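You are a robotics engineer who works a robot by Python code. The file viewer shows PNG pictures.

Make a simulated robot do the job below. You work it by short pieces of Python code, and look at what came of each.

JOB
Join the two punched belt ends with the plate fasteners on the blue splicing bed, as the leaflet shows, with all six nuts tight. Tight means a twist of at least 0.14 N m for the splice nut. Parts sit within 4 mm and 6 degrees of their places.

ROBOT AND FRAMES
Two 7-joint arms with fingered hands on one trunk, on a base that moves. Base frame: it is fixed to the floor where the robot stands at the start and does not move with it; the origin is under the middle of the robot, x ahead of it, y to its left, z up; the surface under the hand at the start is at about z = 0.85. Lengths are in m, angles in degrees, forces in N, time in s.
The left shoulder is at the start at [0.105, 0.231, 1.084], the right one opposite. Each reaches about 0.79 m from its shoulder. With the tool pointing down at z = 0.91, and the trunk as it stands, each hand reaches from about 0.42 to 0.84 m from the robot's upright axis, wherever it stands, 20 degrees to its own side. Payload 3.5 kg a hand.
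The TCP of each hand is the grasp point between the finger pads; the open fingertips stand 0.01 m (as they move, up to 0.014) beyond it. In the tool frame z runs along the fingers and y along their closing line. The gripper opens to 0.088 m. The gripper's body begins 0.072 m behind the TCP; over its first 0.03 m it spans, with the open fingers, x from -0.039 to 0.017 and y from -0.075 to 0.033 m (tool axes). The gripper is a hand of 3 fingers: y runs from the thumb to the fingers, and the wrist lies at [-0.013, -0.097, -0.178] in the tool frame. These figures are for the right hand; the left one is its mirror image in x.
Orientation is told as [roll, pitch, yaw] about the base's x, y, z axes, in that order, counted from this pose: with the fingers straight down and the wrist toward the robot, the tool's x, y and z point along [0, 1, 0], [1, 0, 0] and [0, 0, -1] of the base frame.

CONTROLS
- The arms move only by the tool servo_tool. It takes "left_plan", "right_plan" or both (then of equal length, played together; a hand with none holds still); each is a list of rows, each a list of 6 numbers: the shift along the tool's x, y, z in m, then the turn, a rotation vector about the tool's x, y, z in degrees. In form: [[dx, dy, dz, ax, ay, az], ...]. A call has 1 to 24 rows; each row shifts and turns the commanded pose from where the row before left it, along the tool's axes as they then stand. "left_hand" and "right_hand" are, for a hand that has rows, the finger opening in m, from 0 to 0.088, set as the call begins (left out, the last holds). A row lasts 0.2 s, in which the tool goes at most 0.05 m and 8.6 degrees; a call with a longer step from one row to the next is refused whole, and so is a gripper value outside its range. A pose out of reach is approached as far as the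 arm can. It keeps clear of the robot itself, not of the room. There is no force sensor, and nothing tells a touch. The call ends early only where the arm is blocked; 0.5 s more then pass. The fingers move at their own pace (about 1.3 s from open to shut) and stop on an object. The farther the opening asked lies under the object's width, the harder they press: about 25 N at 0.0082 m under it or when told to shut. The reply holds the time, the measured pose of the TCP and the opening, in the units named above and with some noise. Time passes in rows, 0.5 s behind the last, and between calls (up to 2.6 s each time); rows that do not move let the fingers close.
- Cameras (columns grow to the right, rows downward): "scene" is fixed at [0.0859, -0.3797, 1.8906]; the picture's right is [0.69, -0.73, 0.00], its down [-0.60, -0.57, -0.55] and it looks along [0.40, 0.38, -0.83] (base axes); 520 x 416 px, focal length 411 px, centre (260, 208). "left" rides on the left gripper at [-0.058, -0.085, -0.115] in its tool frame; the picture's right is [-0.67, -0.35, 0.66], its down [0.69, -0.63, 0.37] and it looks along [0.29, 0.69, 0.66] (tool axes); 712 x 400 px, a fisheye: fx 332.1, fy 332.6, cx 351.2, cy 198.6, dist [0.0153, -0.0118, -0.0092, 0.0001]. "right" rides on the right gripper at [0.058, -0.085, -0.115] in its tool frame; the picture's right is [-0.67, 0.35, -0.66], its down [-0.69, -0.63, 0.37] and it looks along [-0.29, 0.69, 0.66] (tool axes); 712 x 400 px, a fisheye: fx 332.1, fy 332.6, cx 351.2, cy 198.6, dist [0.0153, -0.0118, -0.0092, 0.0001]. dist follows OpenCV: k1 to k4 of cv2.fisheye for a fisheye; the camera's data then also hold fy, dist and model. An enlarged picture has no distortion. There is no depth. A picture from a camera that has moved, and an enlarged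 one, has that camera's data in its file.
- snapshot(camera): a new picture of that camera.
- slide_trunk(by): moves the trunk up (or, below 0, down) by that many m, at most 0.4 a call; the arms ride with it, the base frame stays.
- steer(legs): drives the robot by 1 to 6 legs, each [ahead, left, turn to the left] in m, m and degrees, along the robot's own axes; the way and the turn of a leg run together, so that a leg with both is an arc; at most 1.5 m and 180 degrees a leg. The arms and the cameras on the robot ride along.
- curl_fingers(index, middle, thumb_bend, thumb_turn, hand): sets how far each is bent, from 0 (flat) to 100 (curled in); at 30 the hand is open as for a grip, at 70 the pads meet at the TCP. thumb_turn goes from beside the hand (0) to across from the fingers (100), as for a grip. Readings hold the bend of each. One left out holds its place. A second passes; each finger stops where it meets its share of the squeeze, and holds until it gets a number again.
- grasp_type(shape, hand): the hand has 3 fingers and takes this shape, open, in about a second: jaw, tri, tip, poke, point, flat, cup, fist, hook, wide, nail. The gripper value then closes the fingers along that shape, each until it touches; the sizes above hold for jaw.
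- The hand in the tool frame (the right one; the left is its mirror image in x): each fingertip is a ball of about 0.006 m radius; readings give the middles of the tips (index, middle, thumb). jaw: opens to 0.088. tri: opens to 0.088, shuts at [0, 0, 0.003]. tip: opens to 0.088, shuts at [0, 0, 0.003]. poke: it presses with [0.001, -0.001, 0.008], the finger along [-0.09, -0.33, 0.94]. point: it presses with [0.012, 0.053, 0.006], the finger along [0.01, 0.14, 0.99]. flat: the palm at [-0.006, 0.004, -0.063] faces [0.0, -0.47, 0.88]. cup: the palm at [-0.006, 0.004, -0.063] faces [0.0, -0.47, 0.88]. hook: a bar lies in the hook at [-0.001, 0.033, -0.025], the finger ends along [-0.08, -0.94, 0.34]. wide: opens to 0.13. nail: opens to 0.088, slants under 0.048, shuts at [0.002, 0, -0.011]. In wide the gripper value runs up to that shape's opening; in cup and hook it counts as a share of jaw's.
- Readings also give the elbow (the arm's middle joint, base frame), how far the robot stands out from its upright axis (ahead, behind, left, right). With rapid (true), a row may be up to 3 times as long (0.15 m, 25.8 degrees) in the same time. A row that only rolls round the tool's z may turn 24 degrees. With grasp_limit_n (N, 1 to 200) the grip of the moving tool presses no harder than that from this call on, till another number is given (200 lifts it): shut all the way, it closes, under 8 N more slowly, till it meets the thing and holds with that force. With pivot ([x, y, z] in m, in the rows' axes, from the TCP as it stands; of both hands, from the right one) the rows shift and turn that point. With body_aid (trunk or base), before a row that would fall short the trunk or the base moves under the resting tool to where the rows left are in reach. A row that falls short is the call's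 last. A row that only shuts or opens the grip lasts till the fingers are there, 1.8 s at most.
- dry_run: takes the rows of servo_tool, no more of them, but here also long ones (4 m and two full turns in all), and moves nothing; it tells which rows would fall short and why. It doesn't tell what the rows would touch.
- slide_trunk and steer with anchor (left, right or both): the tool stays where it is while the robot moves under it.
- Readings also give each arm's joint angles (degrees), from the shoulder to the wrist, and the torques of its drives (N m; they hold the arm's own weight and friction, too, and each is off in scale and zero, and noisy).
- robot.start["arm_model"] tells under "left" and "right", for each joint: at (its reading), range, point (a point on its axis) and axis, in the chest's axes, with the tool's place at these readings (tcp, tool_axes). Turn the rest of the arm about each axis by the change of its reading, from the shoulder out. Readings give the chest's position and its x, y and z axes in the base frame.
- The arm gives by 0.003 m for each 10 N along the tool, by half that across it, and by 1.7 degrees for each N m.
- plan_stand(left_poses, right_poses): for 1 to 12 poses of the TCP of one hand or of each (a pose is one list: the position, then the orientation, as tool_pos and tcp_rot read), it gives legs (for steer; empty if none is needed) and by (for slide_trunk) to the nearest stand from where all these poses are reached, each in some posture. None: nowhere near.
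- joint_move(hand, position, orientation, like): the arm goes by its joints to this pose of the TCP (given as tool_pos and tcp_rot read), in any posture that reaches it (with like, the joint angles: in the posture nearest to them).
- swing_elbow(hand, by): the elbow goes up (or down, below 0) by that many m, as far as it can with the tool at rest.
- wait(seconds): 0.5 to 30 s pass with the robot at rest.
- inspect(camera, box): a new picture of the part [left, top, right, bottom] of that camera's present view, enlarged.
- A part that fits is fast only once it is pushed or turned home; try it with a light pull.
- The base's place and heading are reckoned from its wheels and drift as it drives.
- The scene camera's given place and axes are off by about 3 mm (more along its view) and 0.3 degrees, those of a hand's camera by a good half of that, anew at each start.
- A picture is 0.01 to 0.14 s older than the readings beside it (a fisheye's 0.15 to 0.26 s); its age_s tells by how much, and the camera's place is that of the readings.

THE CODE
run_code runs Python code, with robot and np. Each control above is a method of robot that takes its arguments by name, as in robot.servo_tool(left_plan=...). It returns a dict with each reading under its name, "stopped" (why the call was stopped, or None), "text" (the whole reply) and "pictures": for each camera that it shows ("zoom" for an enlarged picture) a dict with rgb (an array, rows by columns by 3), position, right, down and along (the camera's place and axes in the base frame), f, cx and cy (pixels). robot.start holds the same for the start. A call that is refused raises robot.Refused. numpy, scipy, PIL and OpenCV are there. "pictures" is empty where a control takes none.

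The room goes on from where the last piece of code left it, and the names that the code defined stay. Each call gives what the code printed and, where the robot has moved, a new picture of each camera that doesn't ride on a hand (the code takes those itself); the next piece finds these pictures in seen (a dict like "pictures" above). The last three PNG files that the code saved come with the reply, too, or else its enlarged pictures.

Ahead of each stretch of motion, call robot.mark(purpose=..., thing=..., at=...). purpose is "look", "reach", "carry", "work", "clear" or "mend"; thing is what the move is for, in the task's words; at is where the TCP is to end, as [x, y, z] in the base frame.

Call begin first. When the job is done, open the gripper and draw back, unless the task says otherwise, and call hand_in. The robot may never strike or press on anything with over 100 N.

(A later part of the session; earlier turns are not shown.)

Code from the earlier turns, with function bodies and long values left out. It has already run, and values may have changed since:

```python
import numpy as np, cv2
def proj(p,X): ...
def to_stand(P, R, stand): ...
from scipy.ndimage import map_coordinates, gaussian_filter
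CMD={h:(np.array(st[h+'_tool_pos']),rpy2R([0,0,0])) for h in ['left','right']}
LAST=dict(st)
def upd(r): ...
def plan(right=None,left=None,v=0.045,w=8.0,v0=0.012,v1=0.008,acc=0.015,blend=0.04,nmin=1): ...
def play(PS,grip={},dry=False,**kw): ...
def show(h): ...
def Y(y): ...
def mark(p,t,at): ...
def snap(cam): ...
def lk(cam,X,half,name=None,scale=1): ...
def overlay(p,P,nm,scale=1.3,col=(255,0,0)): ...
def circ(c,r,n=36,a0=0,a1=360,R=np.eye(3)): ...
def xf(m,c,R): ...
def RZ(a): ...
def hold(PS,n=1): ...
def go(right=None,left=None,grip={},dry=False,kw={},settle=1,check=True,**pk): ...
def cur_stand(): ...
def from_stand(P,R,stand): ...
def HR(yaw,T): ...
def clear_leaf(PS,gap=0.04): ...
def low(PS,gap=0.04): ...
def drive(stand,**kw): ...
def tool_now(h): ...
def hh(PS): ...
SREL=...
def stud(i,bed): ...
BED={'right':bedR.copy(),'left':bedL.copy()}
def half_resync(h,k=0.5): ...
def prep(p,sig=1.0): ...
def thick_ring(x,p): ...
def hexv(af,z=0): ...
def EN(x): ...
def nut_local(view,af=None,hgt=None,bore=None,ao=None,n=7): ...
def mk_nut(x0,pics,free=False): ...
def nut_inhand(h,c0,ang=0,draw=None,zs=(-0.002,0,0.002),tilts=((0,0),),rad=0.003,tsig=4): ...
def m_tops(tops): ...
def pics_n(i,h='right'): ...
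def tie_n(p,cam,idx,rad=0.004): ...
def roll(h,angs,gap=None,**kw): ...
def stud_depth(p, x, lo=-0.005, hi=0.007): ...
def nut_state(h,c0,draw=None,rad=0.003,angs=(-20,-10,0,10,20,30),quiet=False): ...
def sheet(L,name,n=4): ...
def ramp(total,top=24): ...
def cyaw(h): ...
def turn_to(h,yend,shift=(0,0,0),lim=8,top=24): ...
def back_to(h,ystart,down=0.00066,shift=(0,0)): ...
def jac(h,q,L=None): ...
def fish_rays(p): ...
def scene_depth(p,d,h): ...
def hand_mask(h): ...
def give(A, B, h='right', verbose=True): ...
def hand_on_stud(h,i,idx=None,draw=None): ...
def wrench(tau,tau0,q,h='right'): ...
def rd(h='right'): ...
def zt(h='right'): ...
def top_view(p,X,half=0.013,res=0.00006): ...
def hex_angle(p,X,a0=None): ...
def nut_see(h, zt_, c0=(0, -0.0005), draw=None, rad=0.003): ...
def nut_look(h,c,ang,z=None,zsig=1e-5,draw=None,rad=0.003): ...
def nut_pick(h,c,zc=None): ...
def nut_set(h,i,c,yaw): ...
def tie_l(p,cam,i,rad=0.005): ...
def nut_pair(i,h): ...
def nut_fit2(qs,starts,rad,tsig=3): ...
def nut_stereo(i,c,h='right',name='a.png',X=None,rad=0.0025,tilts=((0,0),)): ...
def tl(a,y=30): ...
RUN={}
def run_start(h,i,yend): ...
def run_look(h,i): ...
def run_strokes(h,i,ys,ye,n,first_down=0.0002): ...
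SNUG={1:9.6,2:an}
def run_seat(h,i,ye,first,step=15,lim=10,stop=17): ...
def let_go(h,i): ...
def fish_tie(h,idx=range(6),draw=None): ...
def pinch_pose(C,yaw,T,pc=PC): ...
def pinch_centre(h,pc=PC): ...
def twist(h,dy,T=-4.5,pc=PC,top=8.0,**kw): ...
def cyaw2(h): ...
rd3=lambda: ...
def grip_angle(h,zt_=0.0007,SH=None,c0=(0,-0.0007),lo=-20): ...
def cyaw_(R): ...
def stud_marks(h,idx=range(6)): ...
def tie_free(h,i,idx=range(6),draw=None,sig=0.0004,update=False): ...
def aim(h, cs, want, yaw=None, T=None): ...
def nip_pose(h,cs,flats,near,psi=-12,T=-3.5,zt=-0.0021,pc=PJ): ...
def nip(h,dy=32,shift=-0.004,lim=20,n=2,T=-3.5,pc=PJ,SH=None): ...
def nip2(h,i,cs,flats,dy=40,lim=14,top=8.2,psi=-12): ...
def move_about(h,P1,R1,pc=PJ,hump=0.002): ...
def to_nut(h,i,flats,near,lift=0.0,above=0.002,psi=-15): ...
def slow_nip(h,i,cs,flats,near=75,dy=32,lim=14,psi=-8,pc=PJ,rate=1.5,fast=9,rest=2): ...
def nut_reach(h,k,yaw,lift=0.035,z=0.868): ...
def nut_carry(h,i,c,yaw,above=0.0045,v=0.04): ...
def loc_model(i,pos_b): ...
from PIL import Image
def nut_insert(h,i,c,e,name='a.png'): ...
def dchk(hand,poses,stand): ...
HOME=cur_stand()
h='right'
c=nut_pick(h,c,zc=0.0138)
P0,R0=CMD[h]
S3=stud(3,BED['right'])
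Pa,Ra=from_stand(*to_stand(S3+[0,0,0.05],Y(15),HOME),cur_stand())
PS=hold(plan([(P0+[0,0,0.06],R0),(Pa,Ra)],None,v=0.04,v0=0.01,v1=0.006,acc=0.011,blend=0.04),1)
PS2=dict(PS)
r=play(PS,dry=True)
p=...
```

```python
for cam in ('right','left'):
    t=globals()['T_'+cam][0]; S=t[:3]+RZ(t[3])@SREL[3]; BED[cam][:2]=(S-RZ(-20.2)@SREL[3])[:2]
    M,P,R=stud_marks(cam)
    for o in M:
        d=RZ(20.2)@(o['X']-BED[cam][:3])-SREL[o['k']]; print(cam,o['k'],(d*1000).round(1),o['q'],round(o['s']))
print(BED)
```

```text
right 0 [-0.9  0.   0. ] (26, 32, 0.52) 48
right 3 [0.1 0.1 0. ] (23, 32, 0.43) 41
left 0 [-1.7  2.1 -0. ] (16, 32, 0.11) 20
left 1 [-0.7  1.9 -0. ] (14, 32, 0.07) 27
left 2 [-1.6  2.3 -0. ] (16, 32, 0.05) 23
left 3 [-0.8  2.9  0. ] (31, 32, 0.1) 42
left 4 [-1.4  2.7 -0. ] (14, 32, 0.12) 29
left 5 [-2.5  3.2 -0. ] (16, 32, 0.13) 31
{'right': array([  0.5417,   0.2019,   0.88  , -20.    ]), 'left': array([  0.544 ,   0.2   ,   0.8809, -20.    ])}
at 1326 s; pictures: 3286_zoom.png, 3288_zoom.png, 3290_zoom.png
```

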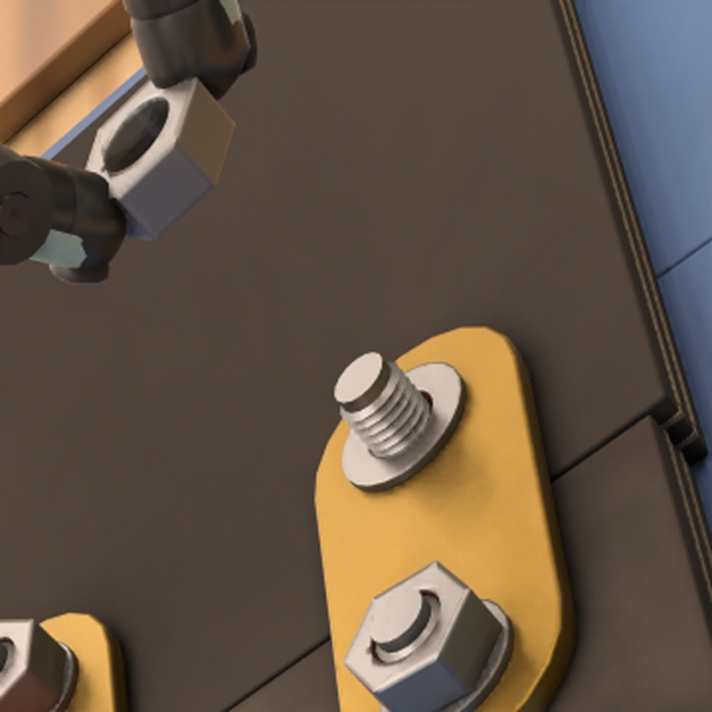

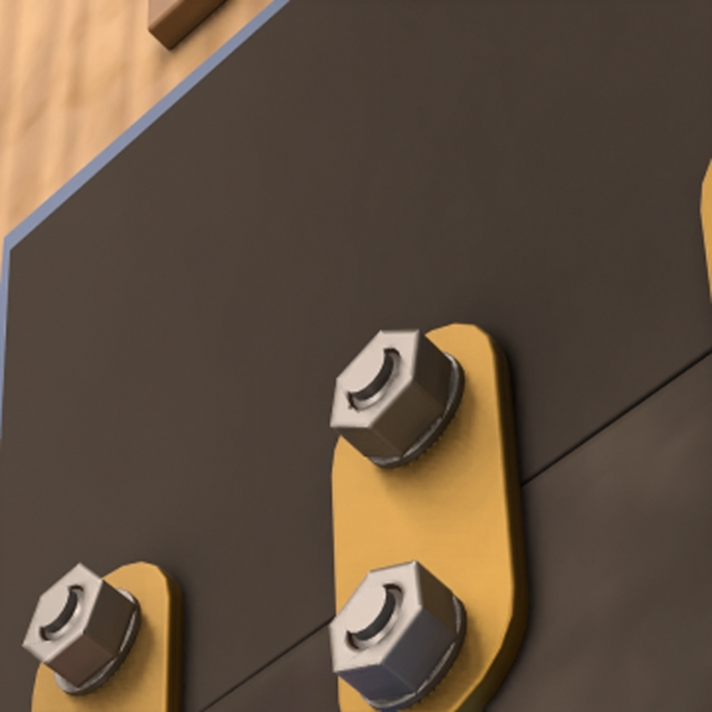

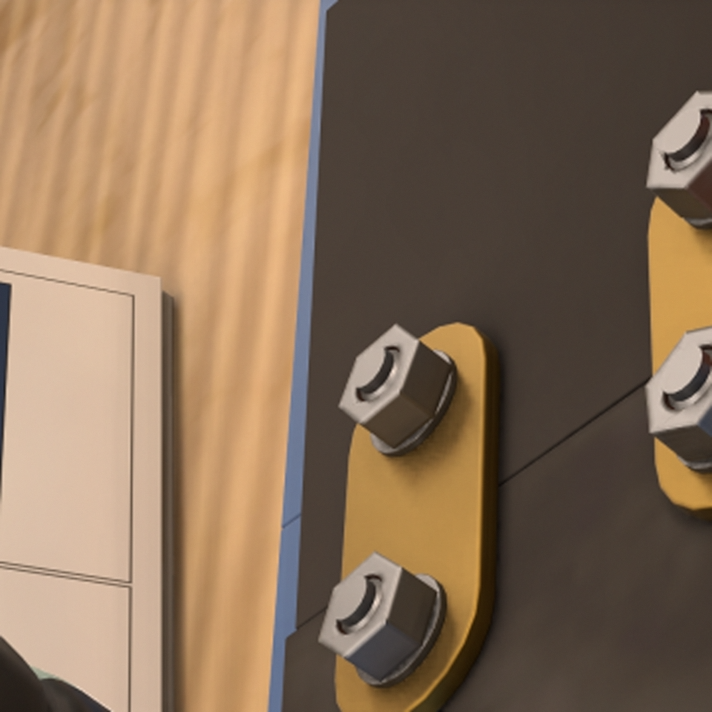

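```python
SREL[0][:2]=[-0.0703,0.0252]; SREL[3][:2]=[-0.0701,-0.0248]
BED['right'][:2]-=(RZ(-20.2)@[0.0005,0,0])[:2]
BED['left'][:2]+=(RZ(-20.2)@[-0.0013,0.0018,0])[:2]; BED['left'][2]=0.8802
h='right'; i=3; c=np.array([0.0012,-0.0005,0.0028])
P0,R0=CMD[h]; P,R=tool_now(h); S=stud(i,np.r_[BED[h][:3],-20.2]); Pt=P0+(S+[0,0,0.0125]-R@c-P)
mark('carry','splice nut',Pt)
go(right=[(np.r_[Pt[:2],Pt[2]+0.015],R0),(Pt,R0)],v=0.015,v0=0.008,v1=0.004,acc=0.008,blend=0.01,settle=2); rd(h)
x,e,q,e0,ties=nut_stereo(i,c,h,name='a.png')
```

```text
right t 1327.5 [0.4687, 0.2041, 0.9218] [0.1, 0.1, 15.2] gap 0.0088 err [-1.9  3.8 -1. ] [ 0.25  0.14 -0.08]
  t 1327.5 [0.1, 0.1, 15.2] [11.03, 3.77, 5.14, -0.67, -0.25, 0.02, 0.03] gap 0.0088 [[-0.3, 12.4, 3.7], [0.1, -12.0, 2.1]]
ties [(array([  0.5433,   0.2045,   0.8799, -19.9078]), 62), (array([  0.5458,   0.2045,   0.8795, -20.0824]), 58)]
nut top - stud top [-0.8  0.1 12.8] ang 0.2 tilt [-2.4  0.9] (81, 195, 0.26) hand alone [-0.  -0.1 12.2]
at 1328 s; pictures: scene, a.png
```

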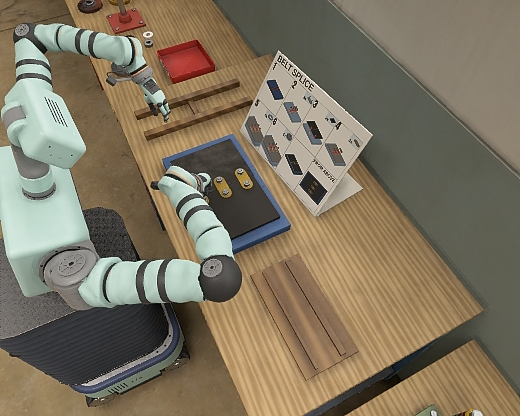

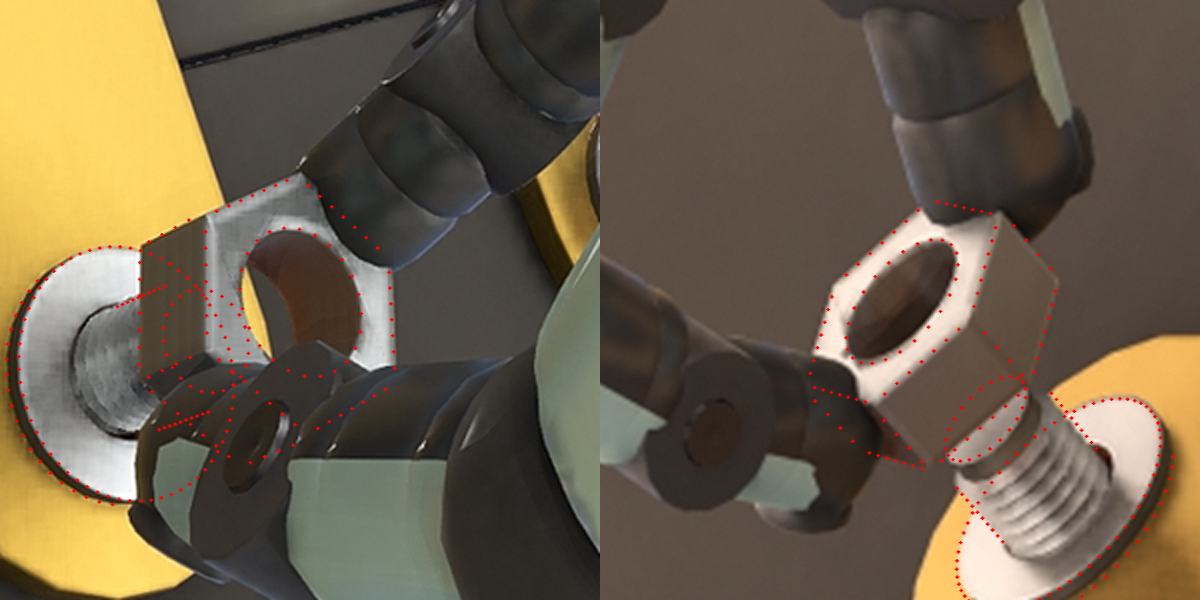

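```python
em=0.5*e+0.5*e0
x,e,q,e0,ties=nut_insert(h,i,c,em); rd(h)
```

```text
right t 1329.2 [0.4693, 0.2037, 0.9137] [0.1, 0.0, 15.3] gap 0.0085 err [-3.5  4.3 -0.7] [ 0.21  0.07 -0.14]
[10.52, 3.22, 4.67, -0.33, -0.02, 0.0, -0.01]
ties [(array([  0.5416,   0.205 ,   0.8794, -19.9541]), 59), (array([  0.5458,   0.2062,   0.8806, -20.2638]), 35)]
nut top - stud top [0.2 0.6 3.7] ang 0.1 tilt [-0.2 -1.4] (69, 195, 0.28) hand alone [ 0.6 -0.1  3.7]
  t 1329.2 [0.1, 0.0, 15.3] [10.52, 3.22, 4.67, -0.33, -0.02, 0.0, -0.01] gap 0.0085 [[-0.3, 12.4, 3.7], [0.0, -12.4, 3.0]]
at 1329 s; pictures: scene, a.png
```

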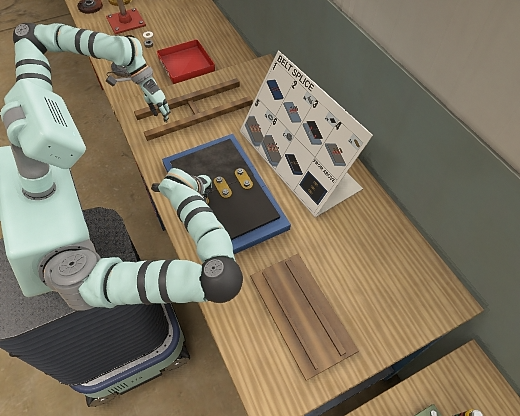

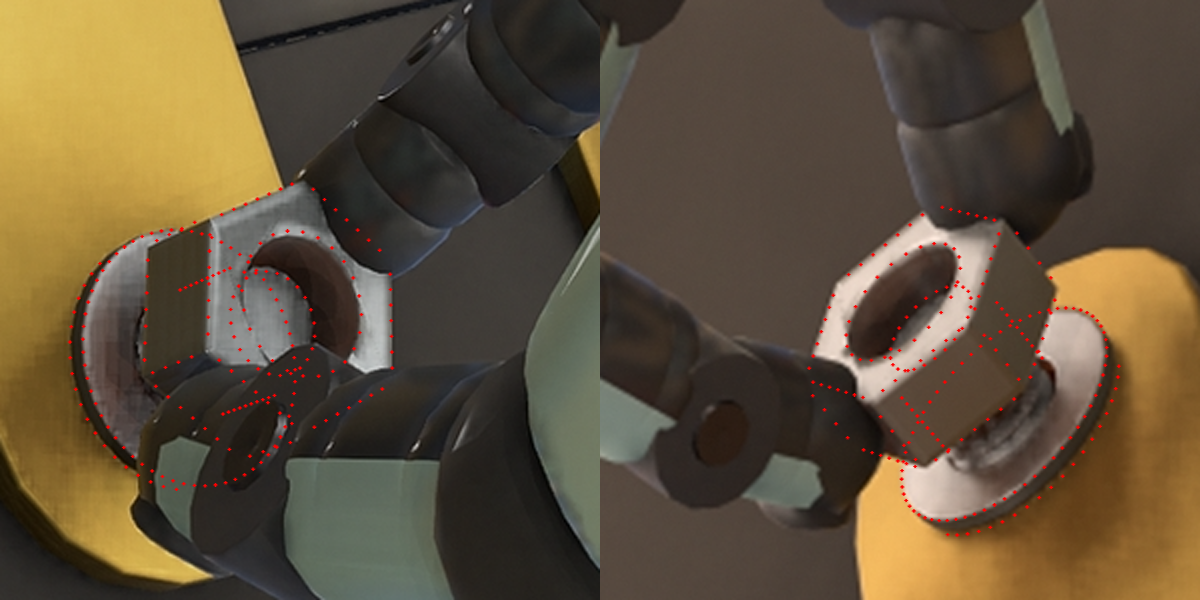

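```python
half_resync(h)
mark('work','splice nut',CMD[h][0]-[0,0,0.006])
y0=cyaw(h); rr=ramp(y0+66,16)
roll(h,[[0,0,0.0008/len(rr),0,0,a] for a in rr],grasp_limit_n=8); RUN[i]=dict(ang=y0+66-3,obs=[],ztop=0.0007,last=-66+3,SH=[]); rd(h)
r=run_strokes(h,i,117,-66,3,first_down=0.0007); print(r); sheet(RUN[i]['SH'],'a.png'); rd(h); show(h)
```

```text
t 1330.9 [-0.2, 0.3, -66.1] [10.94, 6.47, 2.21, -3.07, -0.5, -0.65, 0.09] gap 0.0098 [[-0.1, 11.3, 3.2], [-1.2, -13.5, 2.8]]
t 1334.6 yaw 117.2 nut in tool [0.  0.8 0.7] flats at 58.5 (rel 1.3, q 9.8) stud over nut -3.2 (58) (17, 92, 0.23)
   turned 77, lag 1.3, start depth -3.52, to go 1308
t 1341.4 yaw 116.9 nut in tool [-0.6  1.5  0.7] flats at 58.9 (rel 1.9, q 9.8) stud over nut -2.6 (74) (29, 92, 0.24)
   turned 256, lag 1.9, start depth -3.59, to go 1146
t 1348.3 yaw 117.3 nut in tool [-0.4 -0.9  0.7] flats at 0.1 (rel 2.8, q 9.9) stud over nut -2.1 (87) (35, 92, 0.25)
   turned 435, lag 2.8, start depth -3.67, to go 985
more
  t 1352.5 [-0.1, 0.1, -66.0] [11.04, 5.37, 3.31, -2.32, -0.11, -0.25, 0.03] gap 0.0118 [[1.2, 11.0, 3.5], [0.3, -13.2, 3.1]]
right t 1352.5 [0.4697, 0.2053, 0.91] [-0.1, 0.1, -66.0] gap 0.0118 err [ 2.1 -1.2  0.4] [-0.01 -0.11 -0.1 ]
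at 1352 s; pictures: scene, a.png
```

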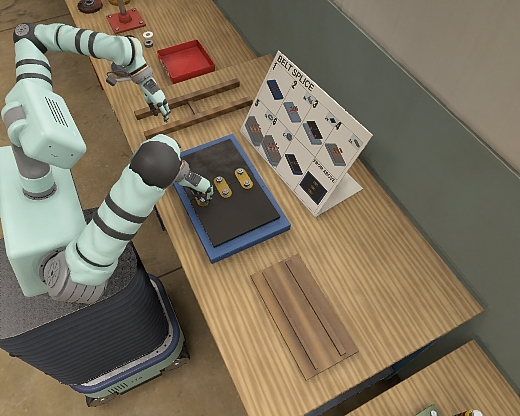

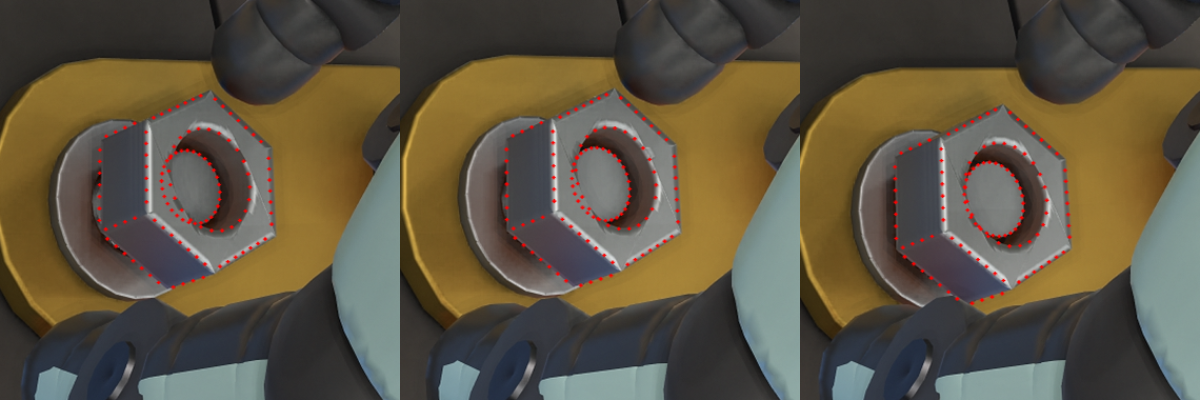

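```python
RUN[i]['SH']=[]
r=run_strokes(h,i,117,-66,6); print(r); sheet(RUN[i]['SH'],'a.png'); rd(h); show(h)
try: cs=tie_free(h,i)
except Exception as ex: print(ex)
```

```text
t 1356.2 yaw 116.9 nut in tool [-1.3 -1.   0.7] flats at 57.9 (rel 1.0, q 10.1) stud over nut -1.3 (98) (28, 92, 0.25)
   turned 617, lag 1.0, start depth -3.77, to go 828
t 1362.9 yaw 116.9 nut in tool [-0.1 -1.5  0.7] flats at 59.4 (rel 2.4, q 9.7) stud over nut -0.5 (88) (32, 92, 0.26)
   turned 796, lag 2.4, start depth -3.82, to go 660
t 1369.8 yaw 117.1 nut in tool [ 0.3 -1.3  0.7] flats at 59.3 (rel 2.2, q 9.5) stud over nut 0.3 (82) (35, 92, 0.18)
   turned 976, lag 2.2, start depth -3.79, to go 474
t 1377.3 yaw 117.1 nut in tool [ 0.2 -1.1  0.7] flats at 59.5 (rel 2.4, q 9.5) stud over nut 1.0 (72) (29, 92, 0.15)
   turned 1156, lag 2.4, start depth -3.82, to go 300
t 1384.2 yaw 116.9 nut in tool [ 0.8 -1.2  0.7] flats at 0.8 (rel 3.9, q 9.6) stud over nut 1.6 (51) (24, 92, 0.24)
   turned 1334, lag 3.9, start depth -3.82, to go 121
near
  t 1384.2 [-0.2, -0.5, 116.9] [13.97, 3.66, 5.38, -0.67, 0.33, 0.09, 0.06] gap 0.0328 [[0.5, 20.7, 3.4], [-0.2, -21.8, 1.6]]
right t 1384.2 [0.4694, 0.2048, 0.9064] [-0.2, -0.5, 116.9] gap 0.0328 err [ 0.8 -1.   1.2] [ 0.38  0.15 -0.13]
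studs [(3, 25, 34)] res 0.0 plates [[0.0, 0.0, 0.0], [0.0, 0.0, 0.0], [0.0, 0.0, 0.0]] sd z 2.5 -> stud top in tool [ 0.7 -0.9 -0.5] bed z 0.88
at 1384 s; pictures: scene, a.png
```

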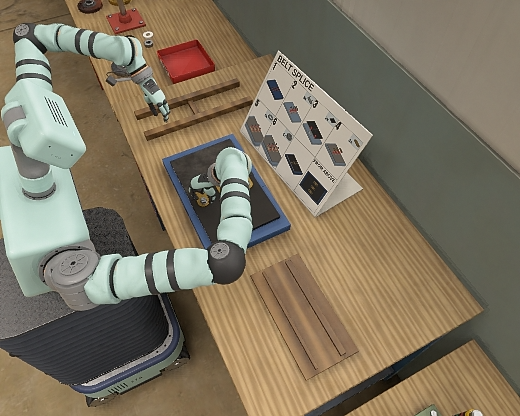

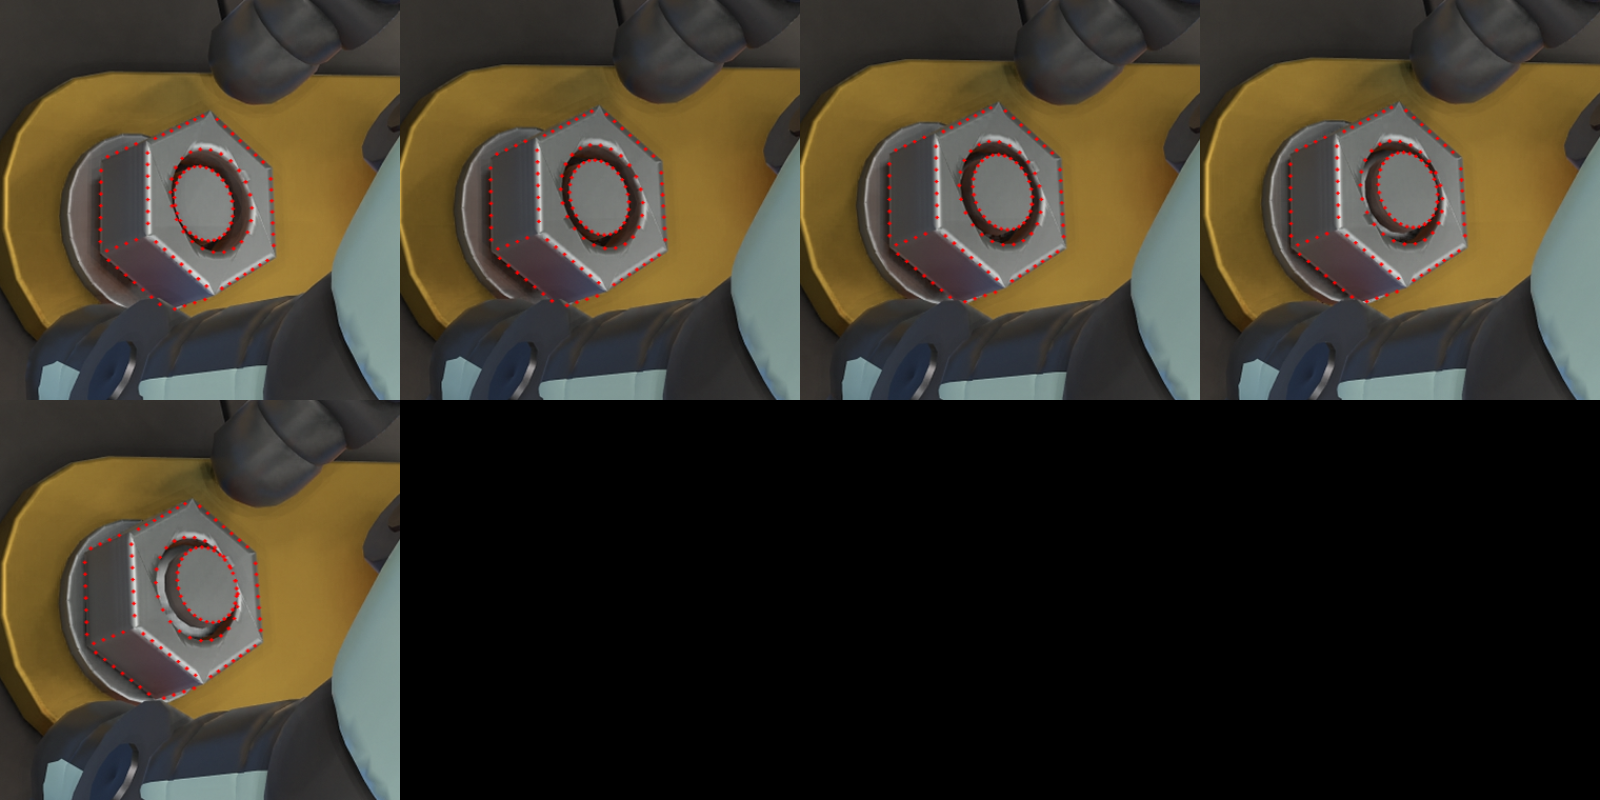

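```python
mark('work','splice nut',CMD[h][0]-[0,0,0.0005])
S=RUN[i]; y0=cyaw(h); SH=[]
rows=[[0.0003,-0.0003,0.0005,0,0,0]]+[8,16,20,20,16,12,8,6,5,4,4,3,3,3,3,0,0]
roll(h,rows,gap=0.0,grasp_limit_n=10); rd(h); print(y0-cyaw(h)); show(h)
a=grip_angle(h,0.0007,SH); print(a)
if 0.009<LAST[h+'_finger_gap'] and a<14:
    roll(h,[3]*4+[2.5]*4+[2]*4+[0,0],grasp_limit_n=11); rd(h); a=grip_angle(h,0.0007,SH)
sheet(SH,'a.png')
```

```text
t 1388.7 [0.0, 0.2, -14.0] [10.58, 3.63, 3.98, -2.11, -0.4, -0.23, 0.05] gap 0.0155 [[1.4, 12.0, 3.2], [0.0, -13.0, 2.5]]
131.00003494063986
right t 1388.7 [0.4694, 0.2049, 0.9064] [0.0, 0.2, -14.0] gap 0.0155 err [ 2.2 -1.5  0.2] [ 0.01  0.09 -0.03]
   yaw -14.0 flats 57.3 rel 11.3 (q 8.1)
11.296231370304696
  t 1391.7 [-0.2, 0.4, -43.9] [11.56, 5.63, 3.38, -2.69, -0.53, -0.6, 0.15] gap 0.0156 [[0.5, 13.1, 3.2], [-1.5, -13.1, 1.7]]
   yaw -44.0 flats 32.2 rel 16.2 (q 9.4)
at 1392 s; pictures: scene, a.png
```

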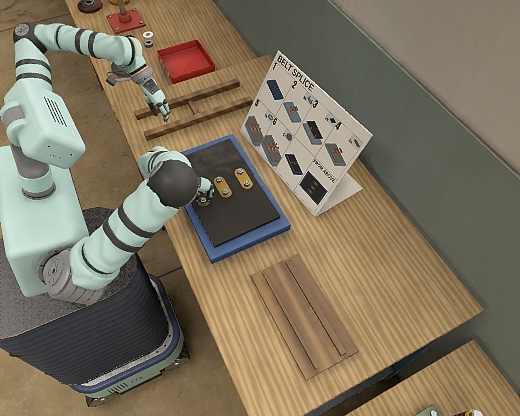

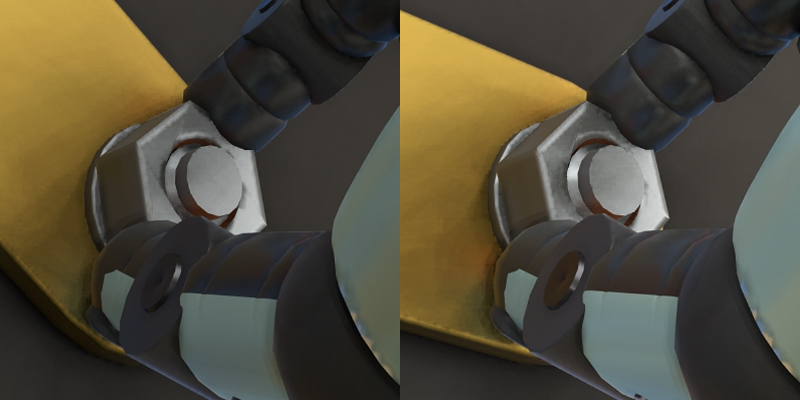

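```python
SH=[]
for lim,rows in [(12,[2]*4+[1.5]*4+[0,0]),(13,[1.5]*8+[0,0])]:
    roll(h,rows,grasp_limit_n=lim); rd(h); a=grip_angle(h,0.0007,SH)
    if LAST[h+'_finger_gap']<0.009 or a>26 or a<0: break
sheet(SH,'a.png')
```

```text
t 1393.8 [-0.1, 0.0, -57.9] [10.98, 5.67, 2.7, -2.78, -0.38, -0.33, 0.17] gap 0.0144 [[0.2, 12.3, 3.0], [-0.2, -13.1, 1.8]]
   yaw -57.8 flats 20.9 rel 18.7 (q 9.4)
  t 1397.4 [-0.3, 0.3, -69.7] [10.54, 6.1, 1.88, -3.16, -0.29, -0.66, 0.16] gap 0.0144 [[0.6, 11.4, 3.0], [0.6, -13.2, 1.4]]
   yaw -69.8 flats 8.6 rel 18.3 (q 9.2)
at 1397 s; pictures: scene, a.png
```

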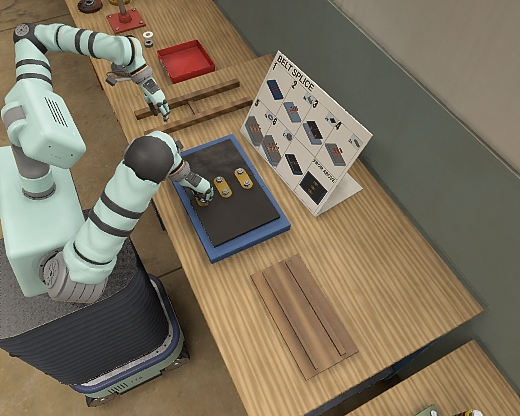

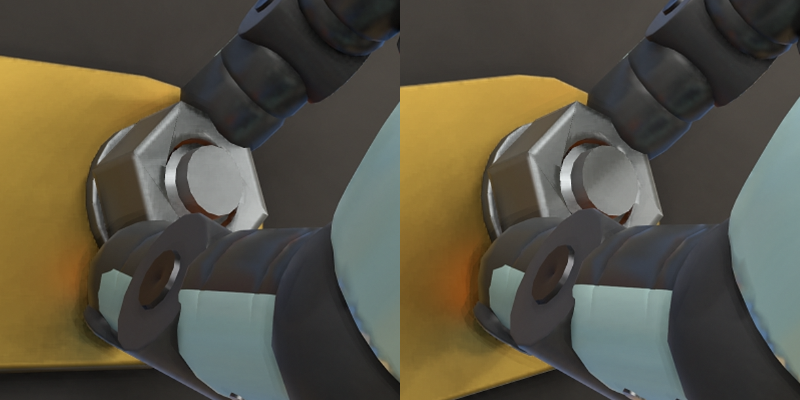

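```python
print([l for l in LAST['text'].split('\n') if 'allow' in l])
SH=[]
for lim,rows in [(13,[1.5]*8+[0,0]),(14,[1.5]*8+[0,0])]:
    t=robot.dry_run(right_plan=[[0,0,0,0,0,6],[0,0,0,0,0,7]])['text']
    if 'short' in t: print(t); break
    roll(h,rows,grasp_limit_n=lim); rd(h); a=grip_angle(h,0.0007,SH)
    if LAST[h+'_finger_gap']<0.009 or a>25 or a<0: break
sheet(SH,'a.png')
```

```text
["right joints allow a turn about the tool's z of: [30.0, -110.0]"]
  t 1399.6 [-0.4, 0.3, -82.0] [10.41, 7.1, 0.65, -4.94, -1.1, -0.22, 0.28] gap 0.0147 [[0.6, 11.4, 3.0], [0.9, -12.0, 2.0]]
   yaw -82.0 flats 6.9 rel 29.0 (q 3.2)
at 1400 s; pictures: scene, a.png
```

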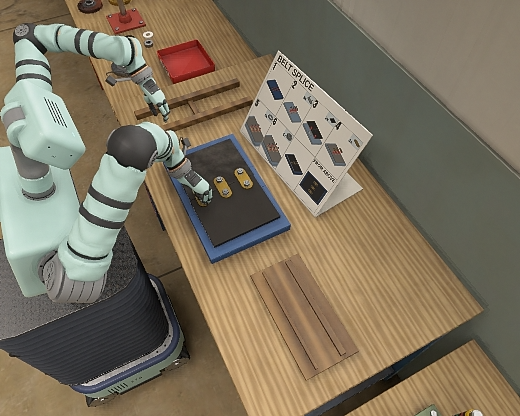

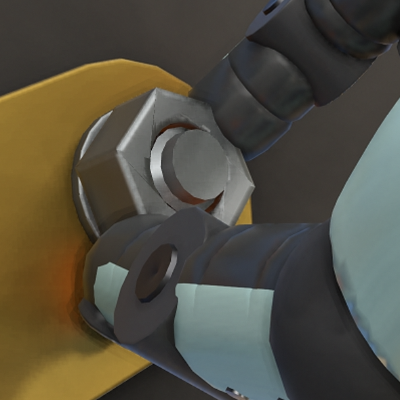

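```python
B=snap(h); tau=LAST[h+'_joint torques']; qj=LAST[h+'_joint angles']; SH=[zt(h)]
mark('clear','splice nut',CMD[h][0]+[0,0,0.035])
roll(h,[0,0,0],gap=0.028); y=give(snap(h),B,h); w=wrench(tau,LAST[h+'_joint torques'],qj,h); rd(h)
try: cs=tie_free(h,i)
except Exception as ex: print(ex)
c_,a,dz,an=nut_see(h,0.0007,draw=SH); SNUG[i]=an; sheet(SH,'a.png')
```

```text
give: shift mm [-2.13 -0.39 -0.18] turn deg [-0.026 -0.097 -0.022] -> twist 0.01 N m (sd 0.004 deg)
from the joints: force [6.9 1.9 2.1] moment [-0.04 -0.05  0.1 ]
  t 1403.9 [-0.3, 0.1, -82.1] [10.34, 6.81, 1.56, -2.76, -0.15, -0.32, 0.02] gap 0.0328 [[1.6, 20.3, 3.0], [-0.2, -22.0, 1.9]]
studs [(0, 28, 28), (1, 31, 46), (3, 4, 8), (4, 22, 34), (5, 21, 28)] res 1.0 plates [[0.6, -0.0, -0.8], [-0.0, -0.4, -0.5], [-0.4, 0.5, -0.7]] sd z 0.3 -> stud top in tool [ 1.3 -0.8 -1.5] bed z 0.8797
t 1403.9 yaw -82.1 nut in tool [ 1.9 -0.2  0.7] flats at 7.8 (rel 29.9, q 9.2) stud over nut 1.8 (28) (33, 103, 0.21)
at 1406 s; pictures: scene, a.png
```

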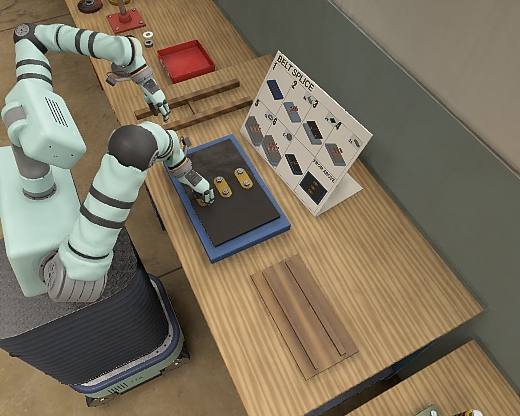

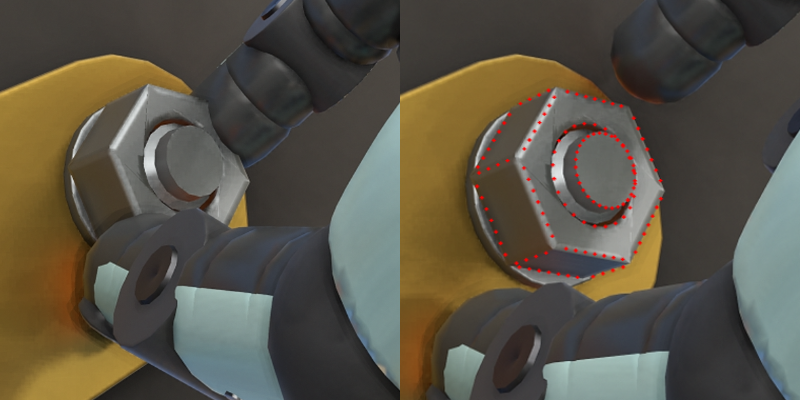

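```python
h='right'; i=3
PL_=np.array([-0.00425,-0.0004,0.0]); TL=-2.0; ZL=-0.0016
def lead_pose(i,flats,near=78,psi=-15,above=0.0):
    yw=near+((flats-psi-near+30)%60-30); R=HR(yw,TL); S=stud(i,np.r_[BED['right'][:3],-20.2]); return S-R@np.array([PL_[0],PL_[1],ZL+above]),R,yw
half_resync(h); P0,R0=CMD[h]; P1,R1,yw=lead_pose(i,SNUG[i]); print(yw,BED)
mark('reach','splice nut',P1)
roll(h,[[0,0,-0.008,0,0,0],[0,0,-0.014,0,0,-4],[0,0,-0.012,0,0,-8]])
upd(robot.grasp_type(shape='jaw',hand=h)); rd3()
roll(h,ramp(cyaw(h)-yw+8)); rd3()
```

```text
82.78875750958773 {'right': array([  0.5413,   0.2021,   0.88  , -20.    ]), 'left': array([  0.5434,   0.2021,   0.8802, -20.    ])}
  t 1410.3 [0.0, 0.2, -70.1] [10.07, 6.18, 1.88, -2.95, -0.21, -0.3, 0.04] [31.0, 36.0, 33.0, 98.0] [[4.5, 48.2, 3.1], [-9.7, 44.2, 4.7], [0.3, -49.0, 2.0]]
  t 1412.3 [0.0, -0.3, 74.9] [12.36, 3.0, 5.3, -1.5, 0.26, 0.3, 0.08] [31.0, 30.0, 33.0, 97.0] [[5.3, 48.1, 3.2], [-8.5, 50.7, 2.9], [0.6, -50.3, 1.4]]
at 1412 s; pictures: scene
```

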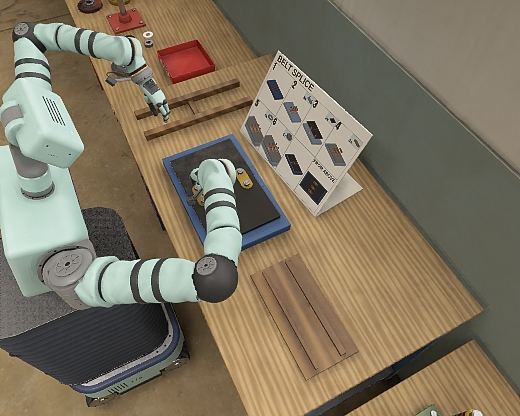

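```python
def curl(**k):
    r=upd(robot.curl_fingers(hand='right',**k)); rd3(); return r
curl(index=57,middle=59,thumb_bend=59,thumb_turn=100)
half_resync(h); P1,R1,yw=lead_pose(i,SNUG[i],above=0.003)
go(right=[(P1+[0,0,0.012],R1),(P1,R1)],v=0.012,v0=0.006,v1=0.003,acc=0.006,blend=0.008,settle=2); rd3()
SH=[]; cs=tie_free(h,i); c_,a,dz,an=nut_see(h,cs[2]+0.0021,c0=cs[:2],draw=SH); sheet(SH,'a.png')
p=lk('left',stud(i,BED['left']),0.04); Image.fromarray(p['rgb']).save('b.png')
```

```text
t 1413.6 [0.2, -0.3, 74.8] [12.02, 3.41, 5.47, -1.17, 0.19, 0.25, 0.04] [45.0, 55.0, 60.0, 100.0] [[5.9, 32.4, 6.0], [-9.6, 21.7, 4.1], [-0.3, -18.7, 3.2]]
right t 1414.9 [0.4635, 0.2041, 0.9087] [0.1, -2.0, 82.8] gap 0.0322 err [-0.9  0.5 -0.1] [ 0.04  0.14 -0.08]
  t 1414.9 [0.1, -2.0, 82.8] [12.69, 4.15, 5.52, -0.58, 0.23, 0.25, 0.07] [48.0, 59.0, 60.0, 100.0] [[5.4, 28.2, 6.4], [-9.2, 18.5, 3.3], [-0.3, -18.7, 3.2]]
studs [(3, 21, 29)] res 0.0 plates [[0.0, 0.0, 0.0], [0.0, 0.0, 0.0], [0.0, 0.0, 0.0]] sd z 2.5 -> stud top in tool [-7.9  0.4 -0.1] bed z 0.8814
t 1414.9 yaw 82.7 nut in tool [-7.7  0.4  2. ] flats at 7.5 (rel -15.2, q 8.1) stud over nut 2.3 (98) (8, 92, 0.7)
at 1415 s; pictures: scene, a.png, b.png
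```

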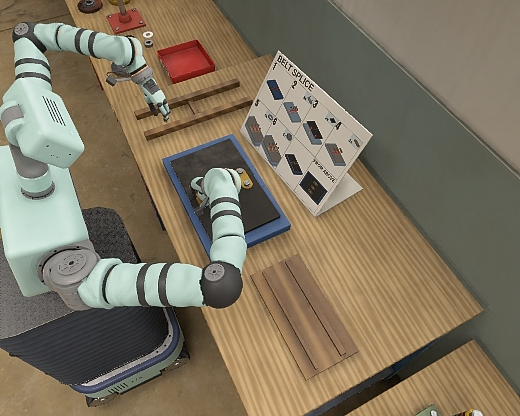

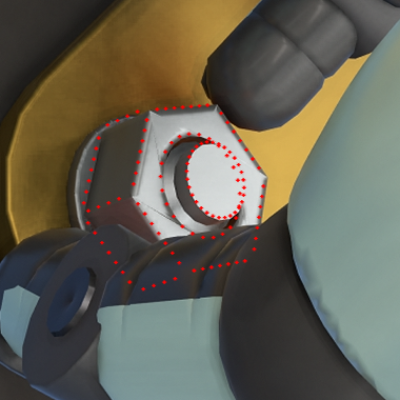

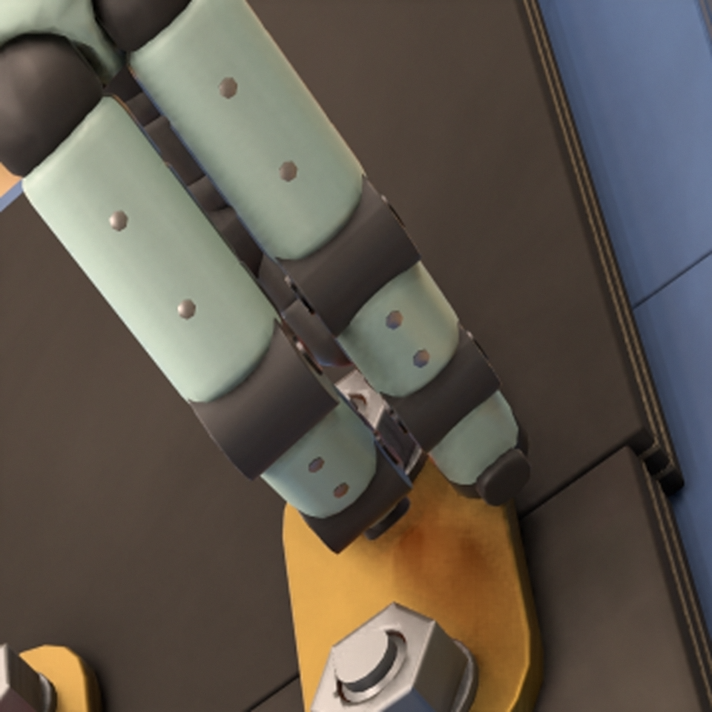

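```python
BED['right'][:2]=[0.5436,0.2040]
P0,R0=CMD[h]; P1,R1=aim(h,np.array([-0.0082,0.0009,0.0008]),[PL_[0],PL_[1],0.0012])
play(hold({h:[(P0+(P1-P0)*0.5,R1),(P1,R1)]},2),grasp_limit_n=200); rd3()
SH=[]; c_,a,dz,an=nut_see(h,0.0033,c0=PL_[:2],draw=SH); sheet(SH,'a.png'); show(h)
print([l for l in LAST['text'].split('\n') if 'right_' in l and ('shape' in l or 'bend' in l)])
```

```text
t 1415.9 [0.1, -2.0, 82.8] [12.06, 3.44, 5.56, -0.45, 0.21, 0.26, 0.05] [56.0, 59.0, 60.0, 100.0] [[4.7, 20.6, 3.9], [-9.2, 18.5, 3.3], [-0.3, -18.7, 3.2]]
t 1415.9 yaw 82.8 nut in tool [-3.7 -1.   3.3] flats at 7.8 (rel -15.0, q 8.1) stud over nut 2.3 (109) (15, 92, 0.31)
right t 1415.9 [0.4683, 0.2038, 0.9086] [0.1, -2.0, 82.8] gap 0.0254 err [-1.3  0.  -0.1] [ 0.04  0.22 -0.01]
['right_shape: fingers', 'right_bend: [56.0, 59.0, 60.0, 100.0]']
at 1416 s; pictures: scene, a.png
```

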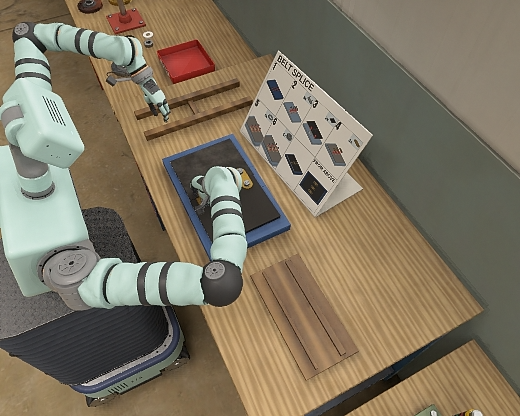

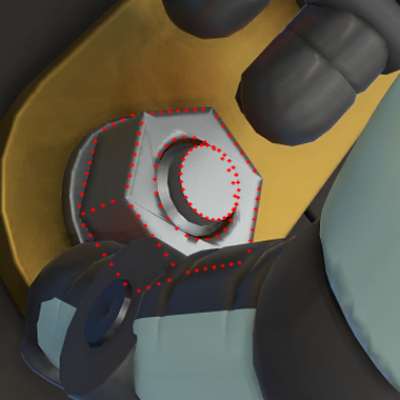

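```python
PL_=np.array([-0.0047,-0.0002,0.0])
P0,R0=CMD[h]; P1,R1=aim(h,np.array([-0.0037,-0.001,0.0010]),[PL_[0],PL_[1],-0.0014])
mark('work','splice nut',P1)
play({h:[(P0+(P1-P0)*[1,1,0.5],R1),(P1,R1)]}); rd3(); show(h)
tau0=LAST[h+'_joint torques']
curl(middle=67,thumb_bend=67); show(h); SH=[zt(h)]; sheet(SH,'a.png')
w=wrench(LAST[h+'_joint torques'],tau0,LAST[h+'_joint angles'],h)
```

```text
t 1416.6 [0.1, -2.0, 82.8] [12.44, 3.44, 5.56, -0.89, 0.22, 0.23, 0.07] [57.0, 59.0, 59.0, 100.0] [[5.3, 20.9, 2.6], [-9.2, 18.5, 3.3], [-0.3, -18.7, 3.2]]
right t 1416.6 [0.4665, 0.2049, 0.9087] [0.1, -2.0, 82.8] gap 0.0246 err [0.3 1.4 0.7] [0.06 0.19 0.05]
  t 1417.7 [0.0, -2.0, 82.9] [11.54, 4.57, 5.13, -0.71, 0.19, -0.16, 0.07] [57.0, 65.0, 65.0, 100.0] [[5.3, 20.9, 2.6], [-9.6, 10.5, 3.8], [-0.4, -12.0, 2.2]]
right t 1417.7 [0.467, 0.2065, 0.9074] [0.0, -2.0, 82.9] gap 0.0179 err [-0.2  2.6  0. ] [0.05 0.09 0.06]
from the joints: force [ 1.6 -3.  -0.1] moment [-0.13 -0.03  0.01]
at 1418 s; pictures: scene, a.png
```

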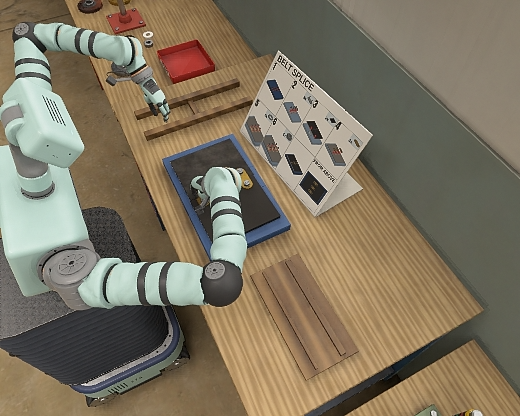

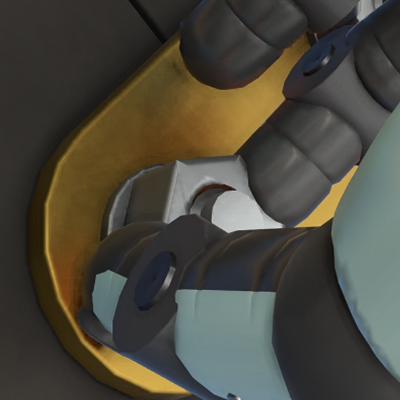

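```python
P,R=tool_now(h); p=lk(h,P+R@np.array([-0.004,0,0.002]),0.026); Image.fromarray(p['rgb']).save('a.png')
r=robot.snapshot(camera='right'); print({k:r[k] for k in r if k.startswith('right_') or k=='clock'})
try: cs=tie_free(h,i)
except Exception as ex: print(ex)
p=lk('left',stud(i,BED['left']),0.04); Image.fromarray(p['rgb']).save('b.png')
p=lk('scene',stud(i,BED['left']),0.05); Image.fromarray(p['rgb']).save('c.png')
```

```text
{}
zero-size array to reduction operation maximum which has no identity
at 1418 s; pictures: a.png, b.png, c.png
```

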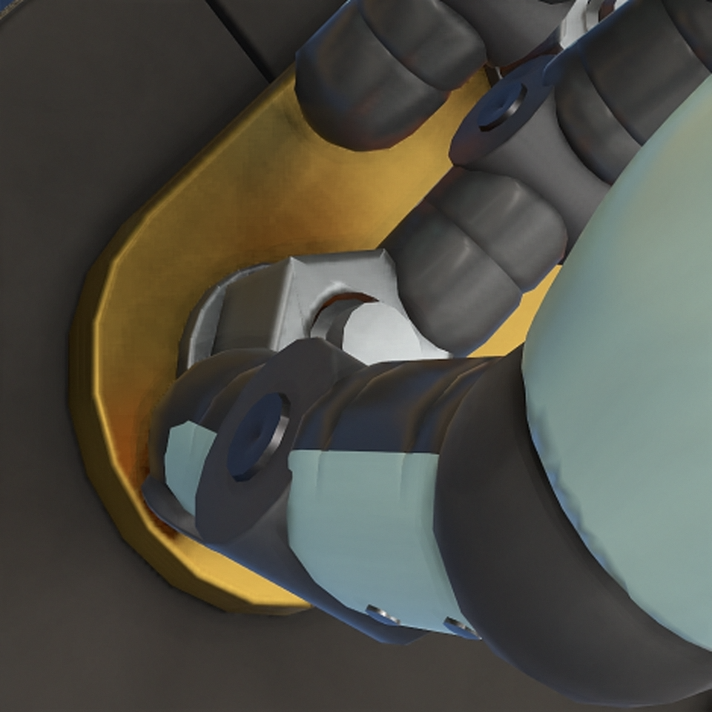

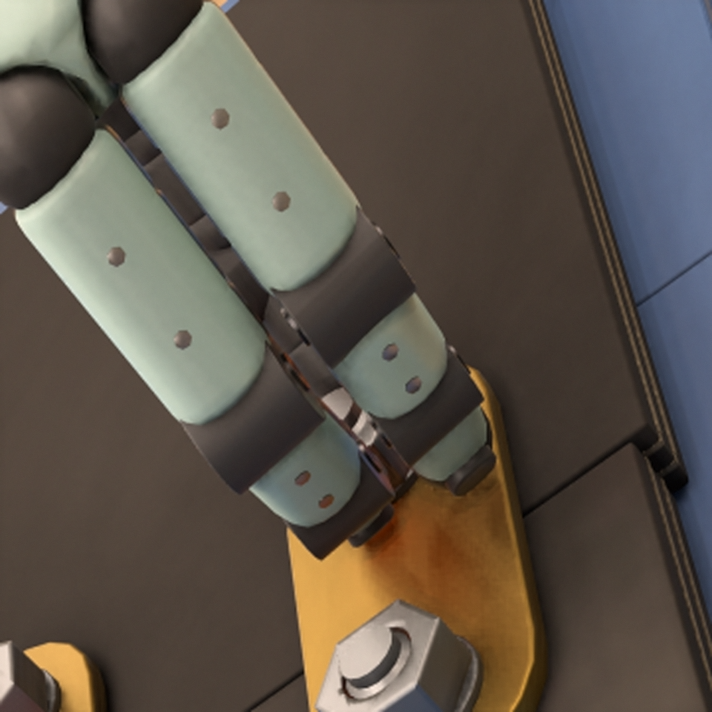

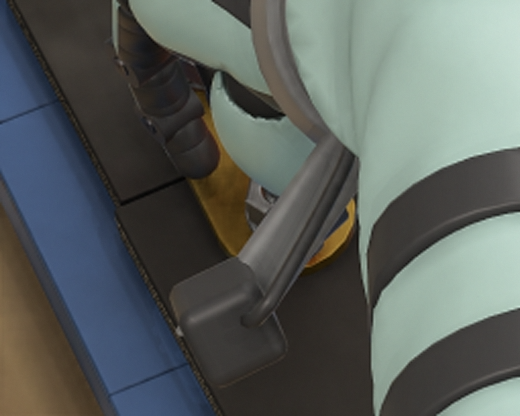

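```python
def stud_in_tool(h,zs,c0=(-0.0047,-0.001),rad=0.005,draw=None):
    P,R=tool_now(h); X=P+R@np.r_[c0,zs]; p=lk(h,X,0.026); im=prep(p).mean(2)
    g=np.arange(-rad,rad+1e-9,0.0002); D=np.array([[a,b,0] for a in g for b in g]); ci=circ(X,0.0035,36)[0]; co=circ(X,0.0043,36)[0]
    ff=lambda Pp: map_coordinates(im,[proj(p,Pp)[...,1],proj(p,Pp)[...,0]],order=1,mode='nearest'); I=ff(ci[None]+D[:,None]); O=ff(co[None]+D[:,None])
    s=np.sort(np.minimum(abs(I-O),50),1)[:,16:].mean(1); k=np.argmax(s); Xs=X+D[k]
    if draw: overlay(p,circ(Xs,0.0039,36)[0],draw)
    return R.T@(Xs-P),s[k]
print(stud_in_tool(h,-0.001,draw='a.png')); print(tool_now(h)[0],CMD[h][0])
```

```text
(array([-0.0021,  0.0003, -0.0009]), np.float32(50.0))
[0.4655 0.2067 0.9075] [0.4657 0.2041 0.9074]
at 1418 s; pictures: a.png
```

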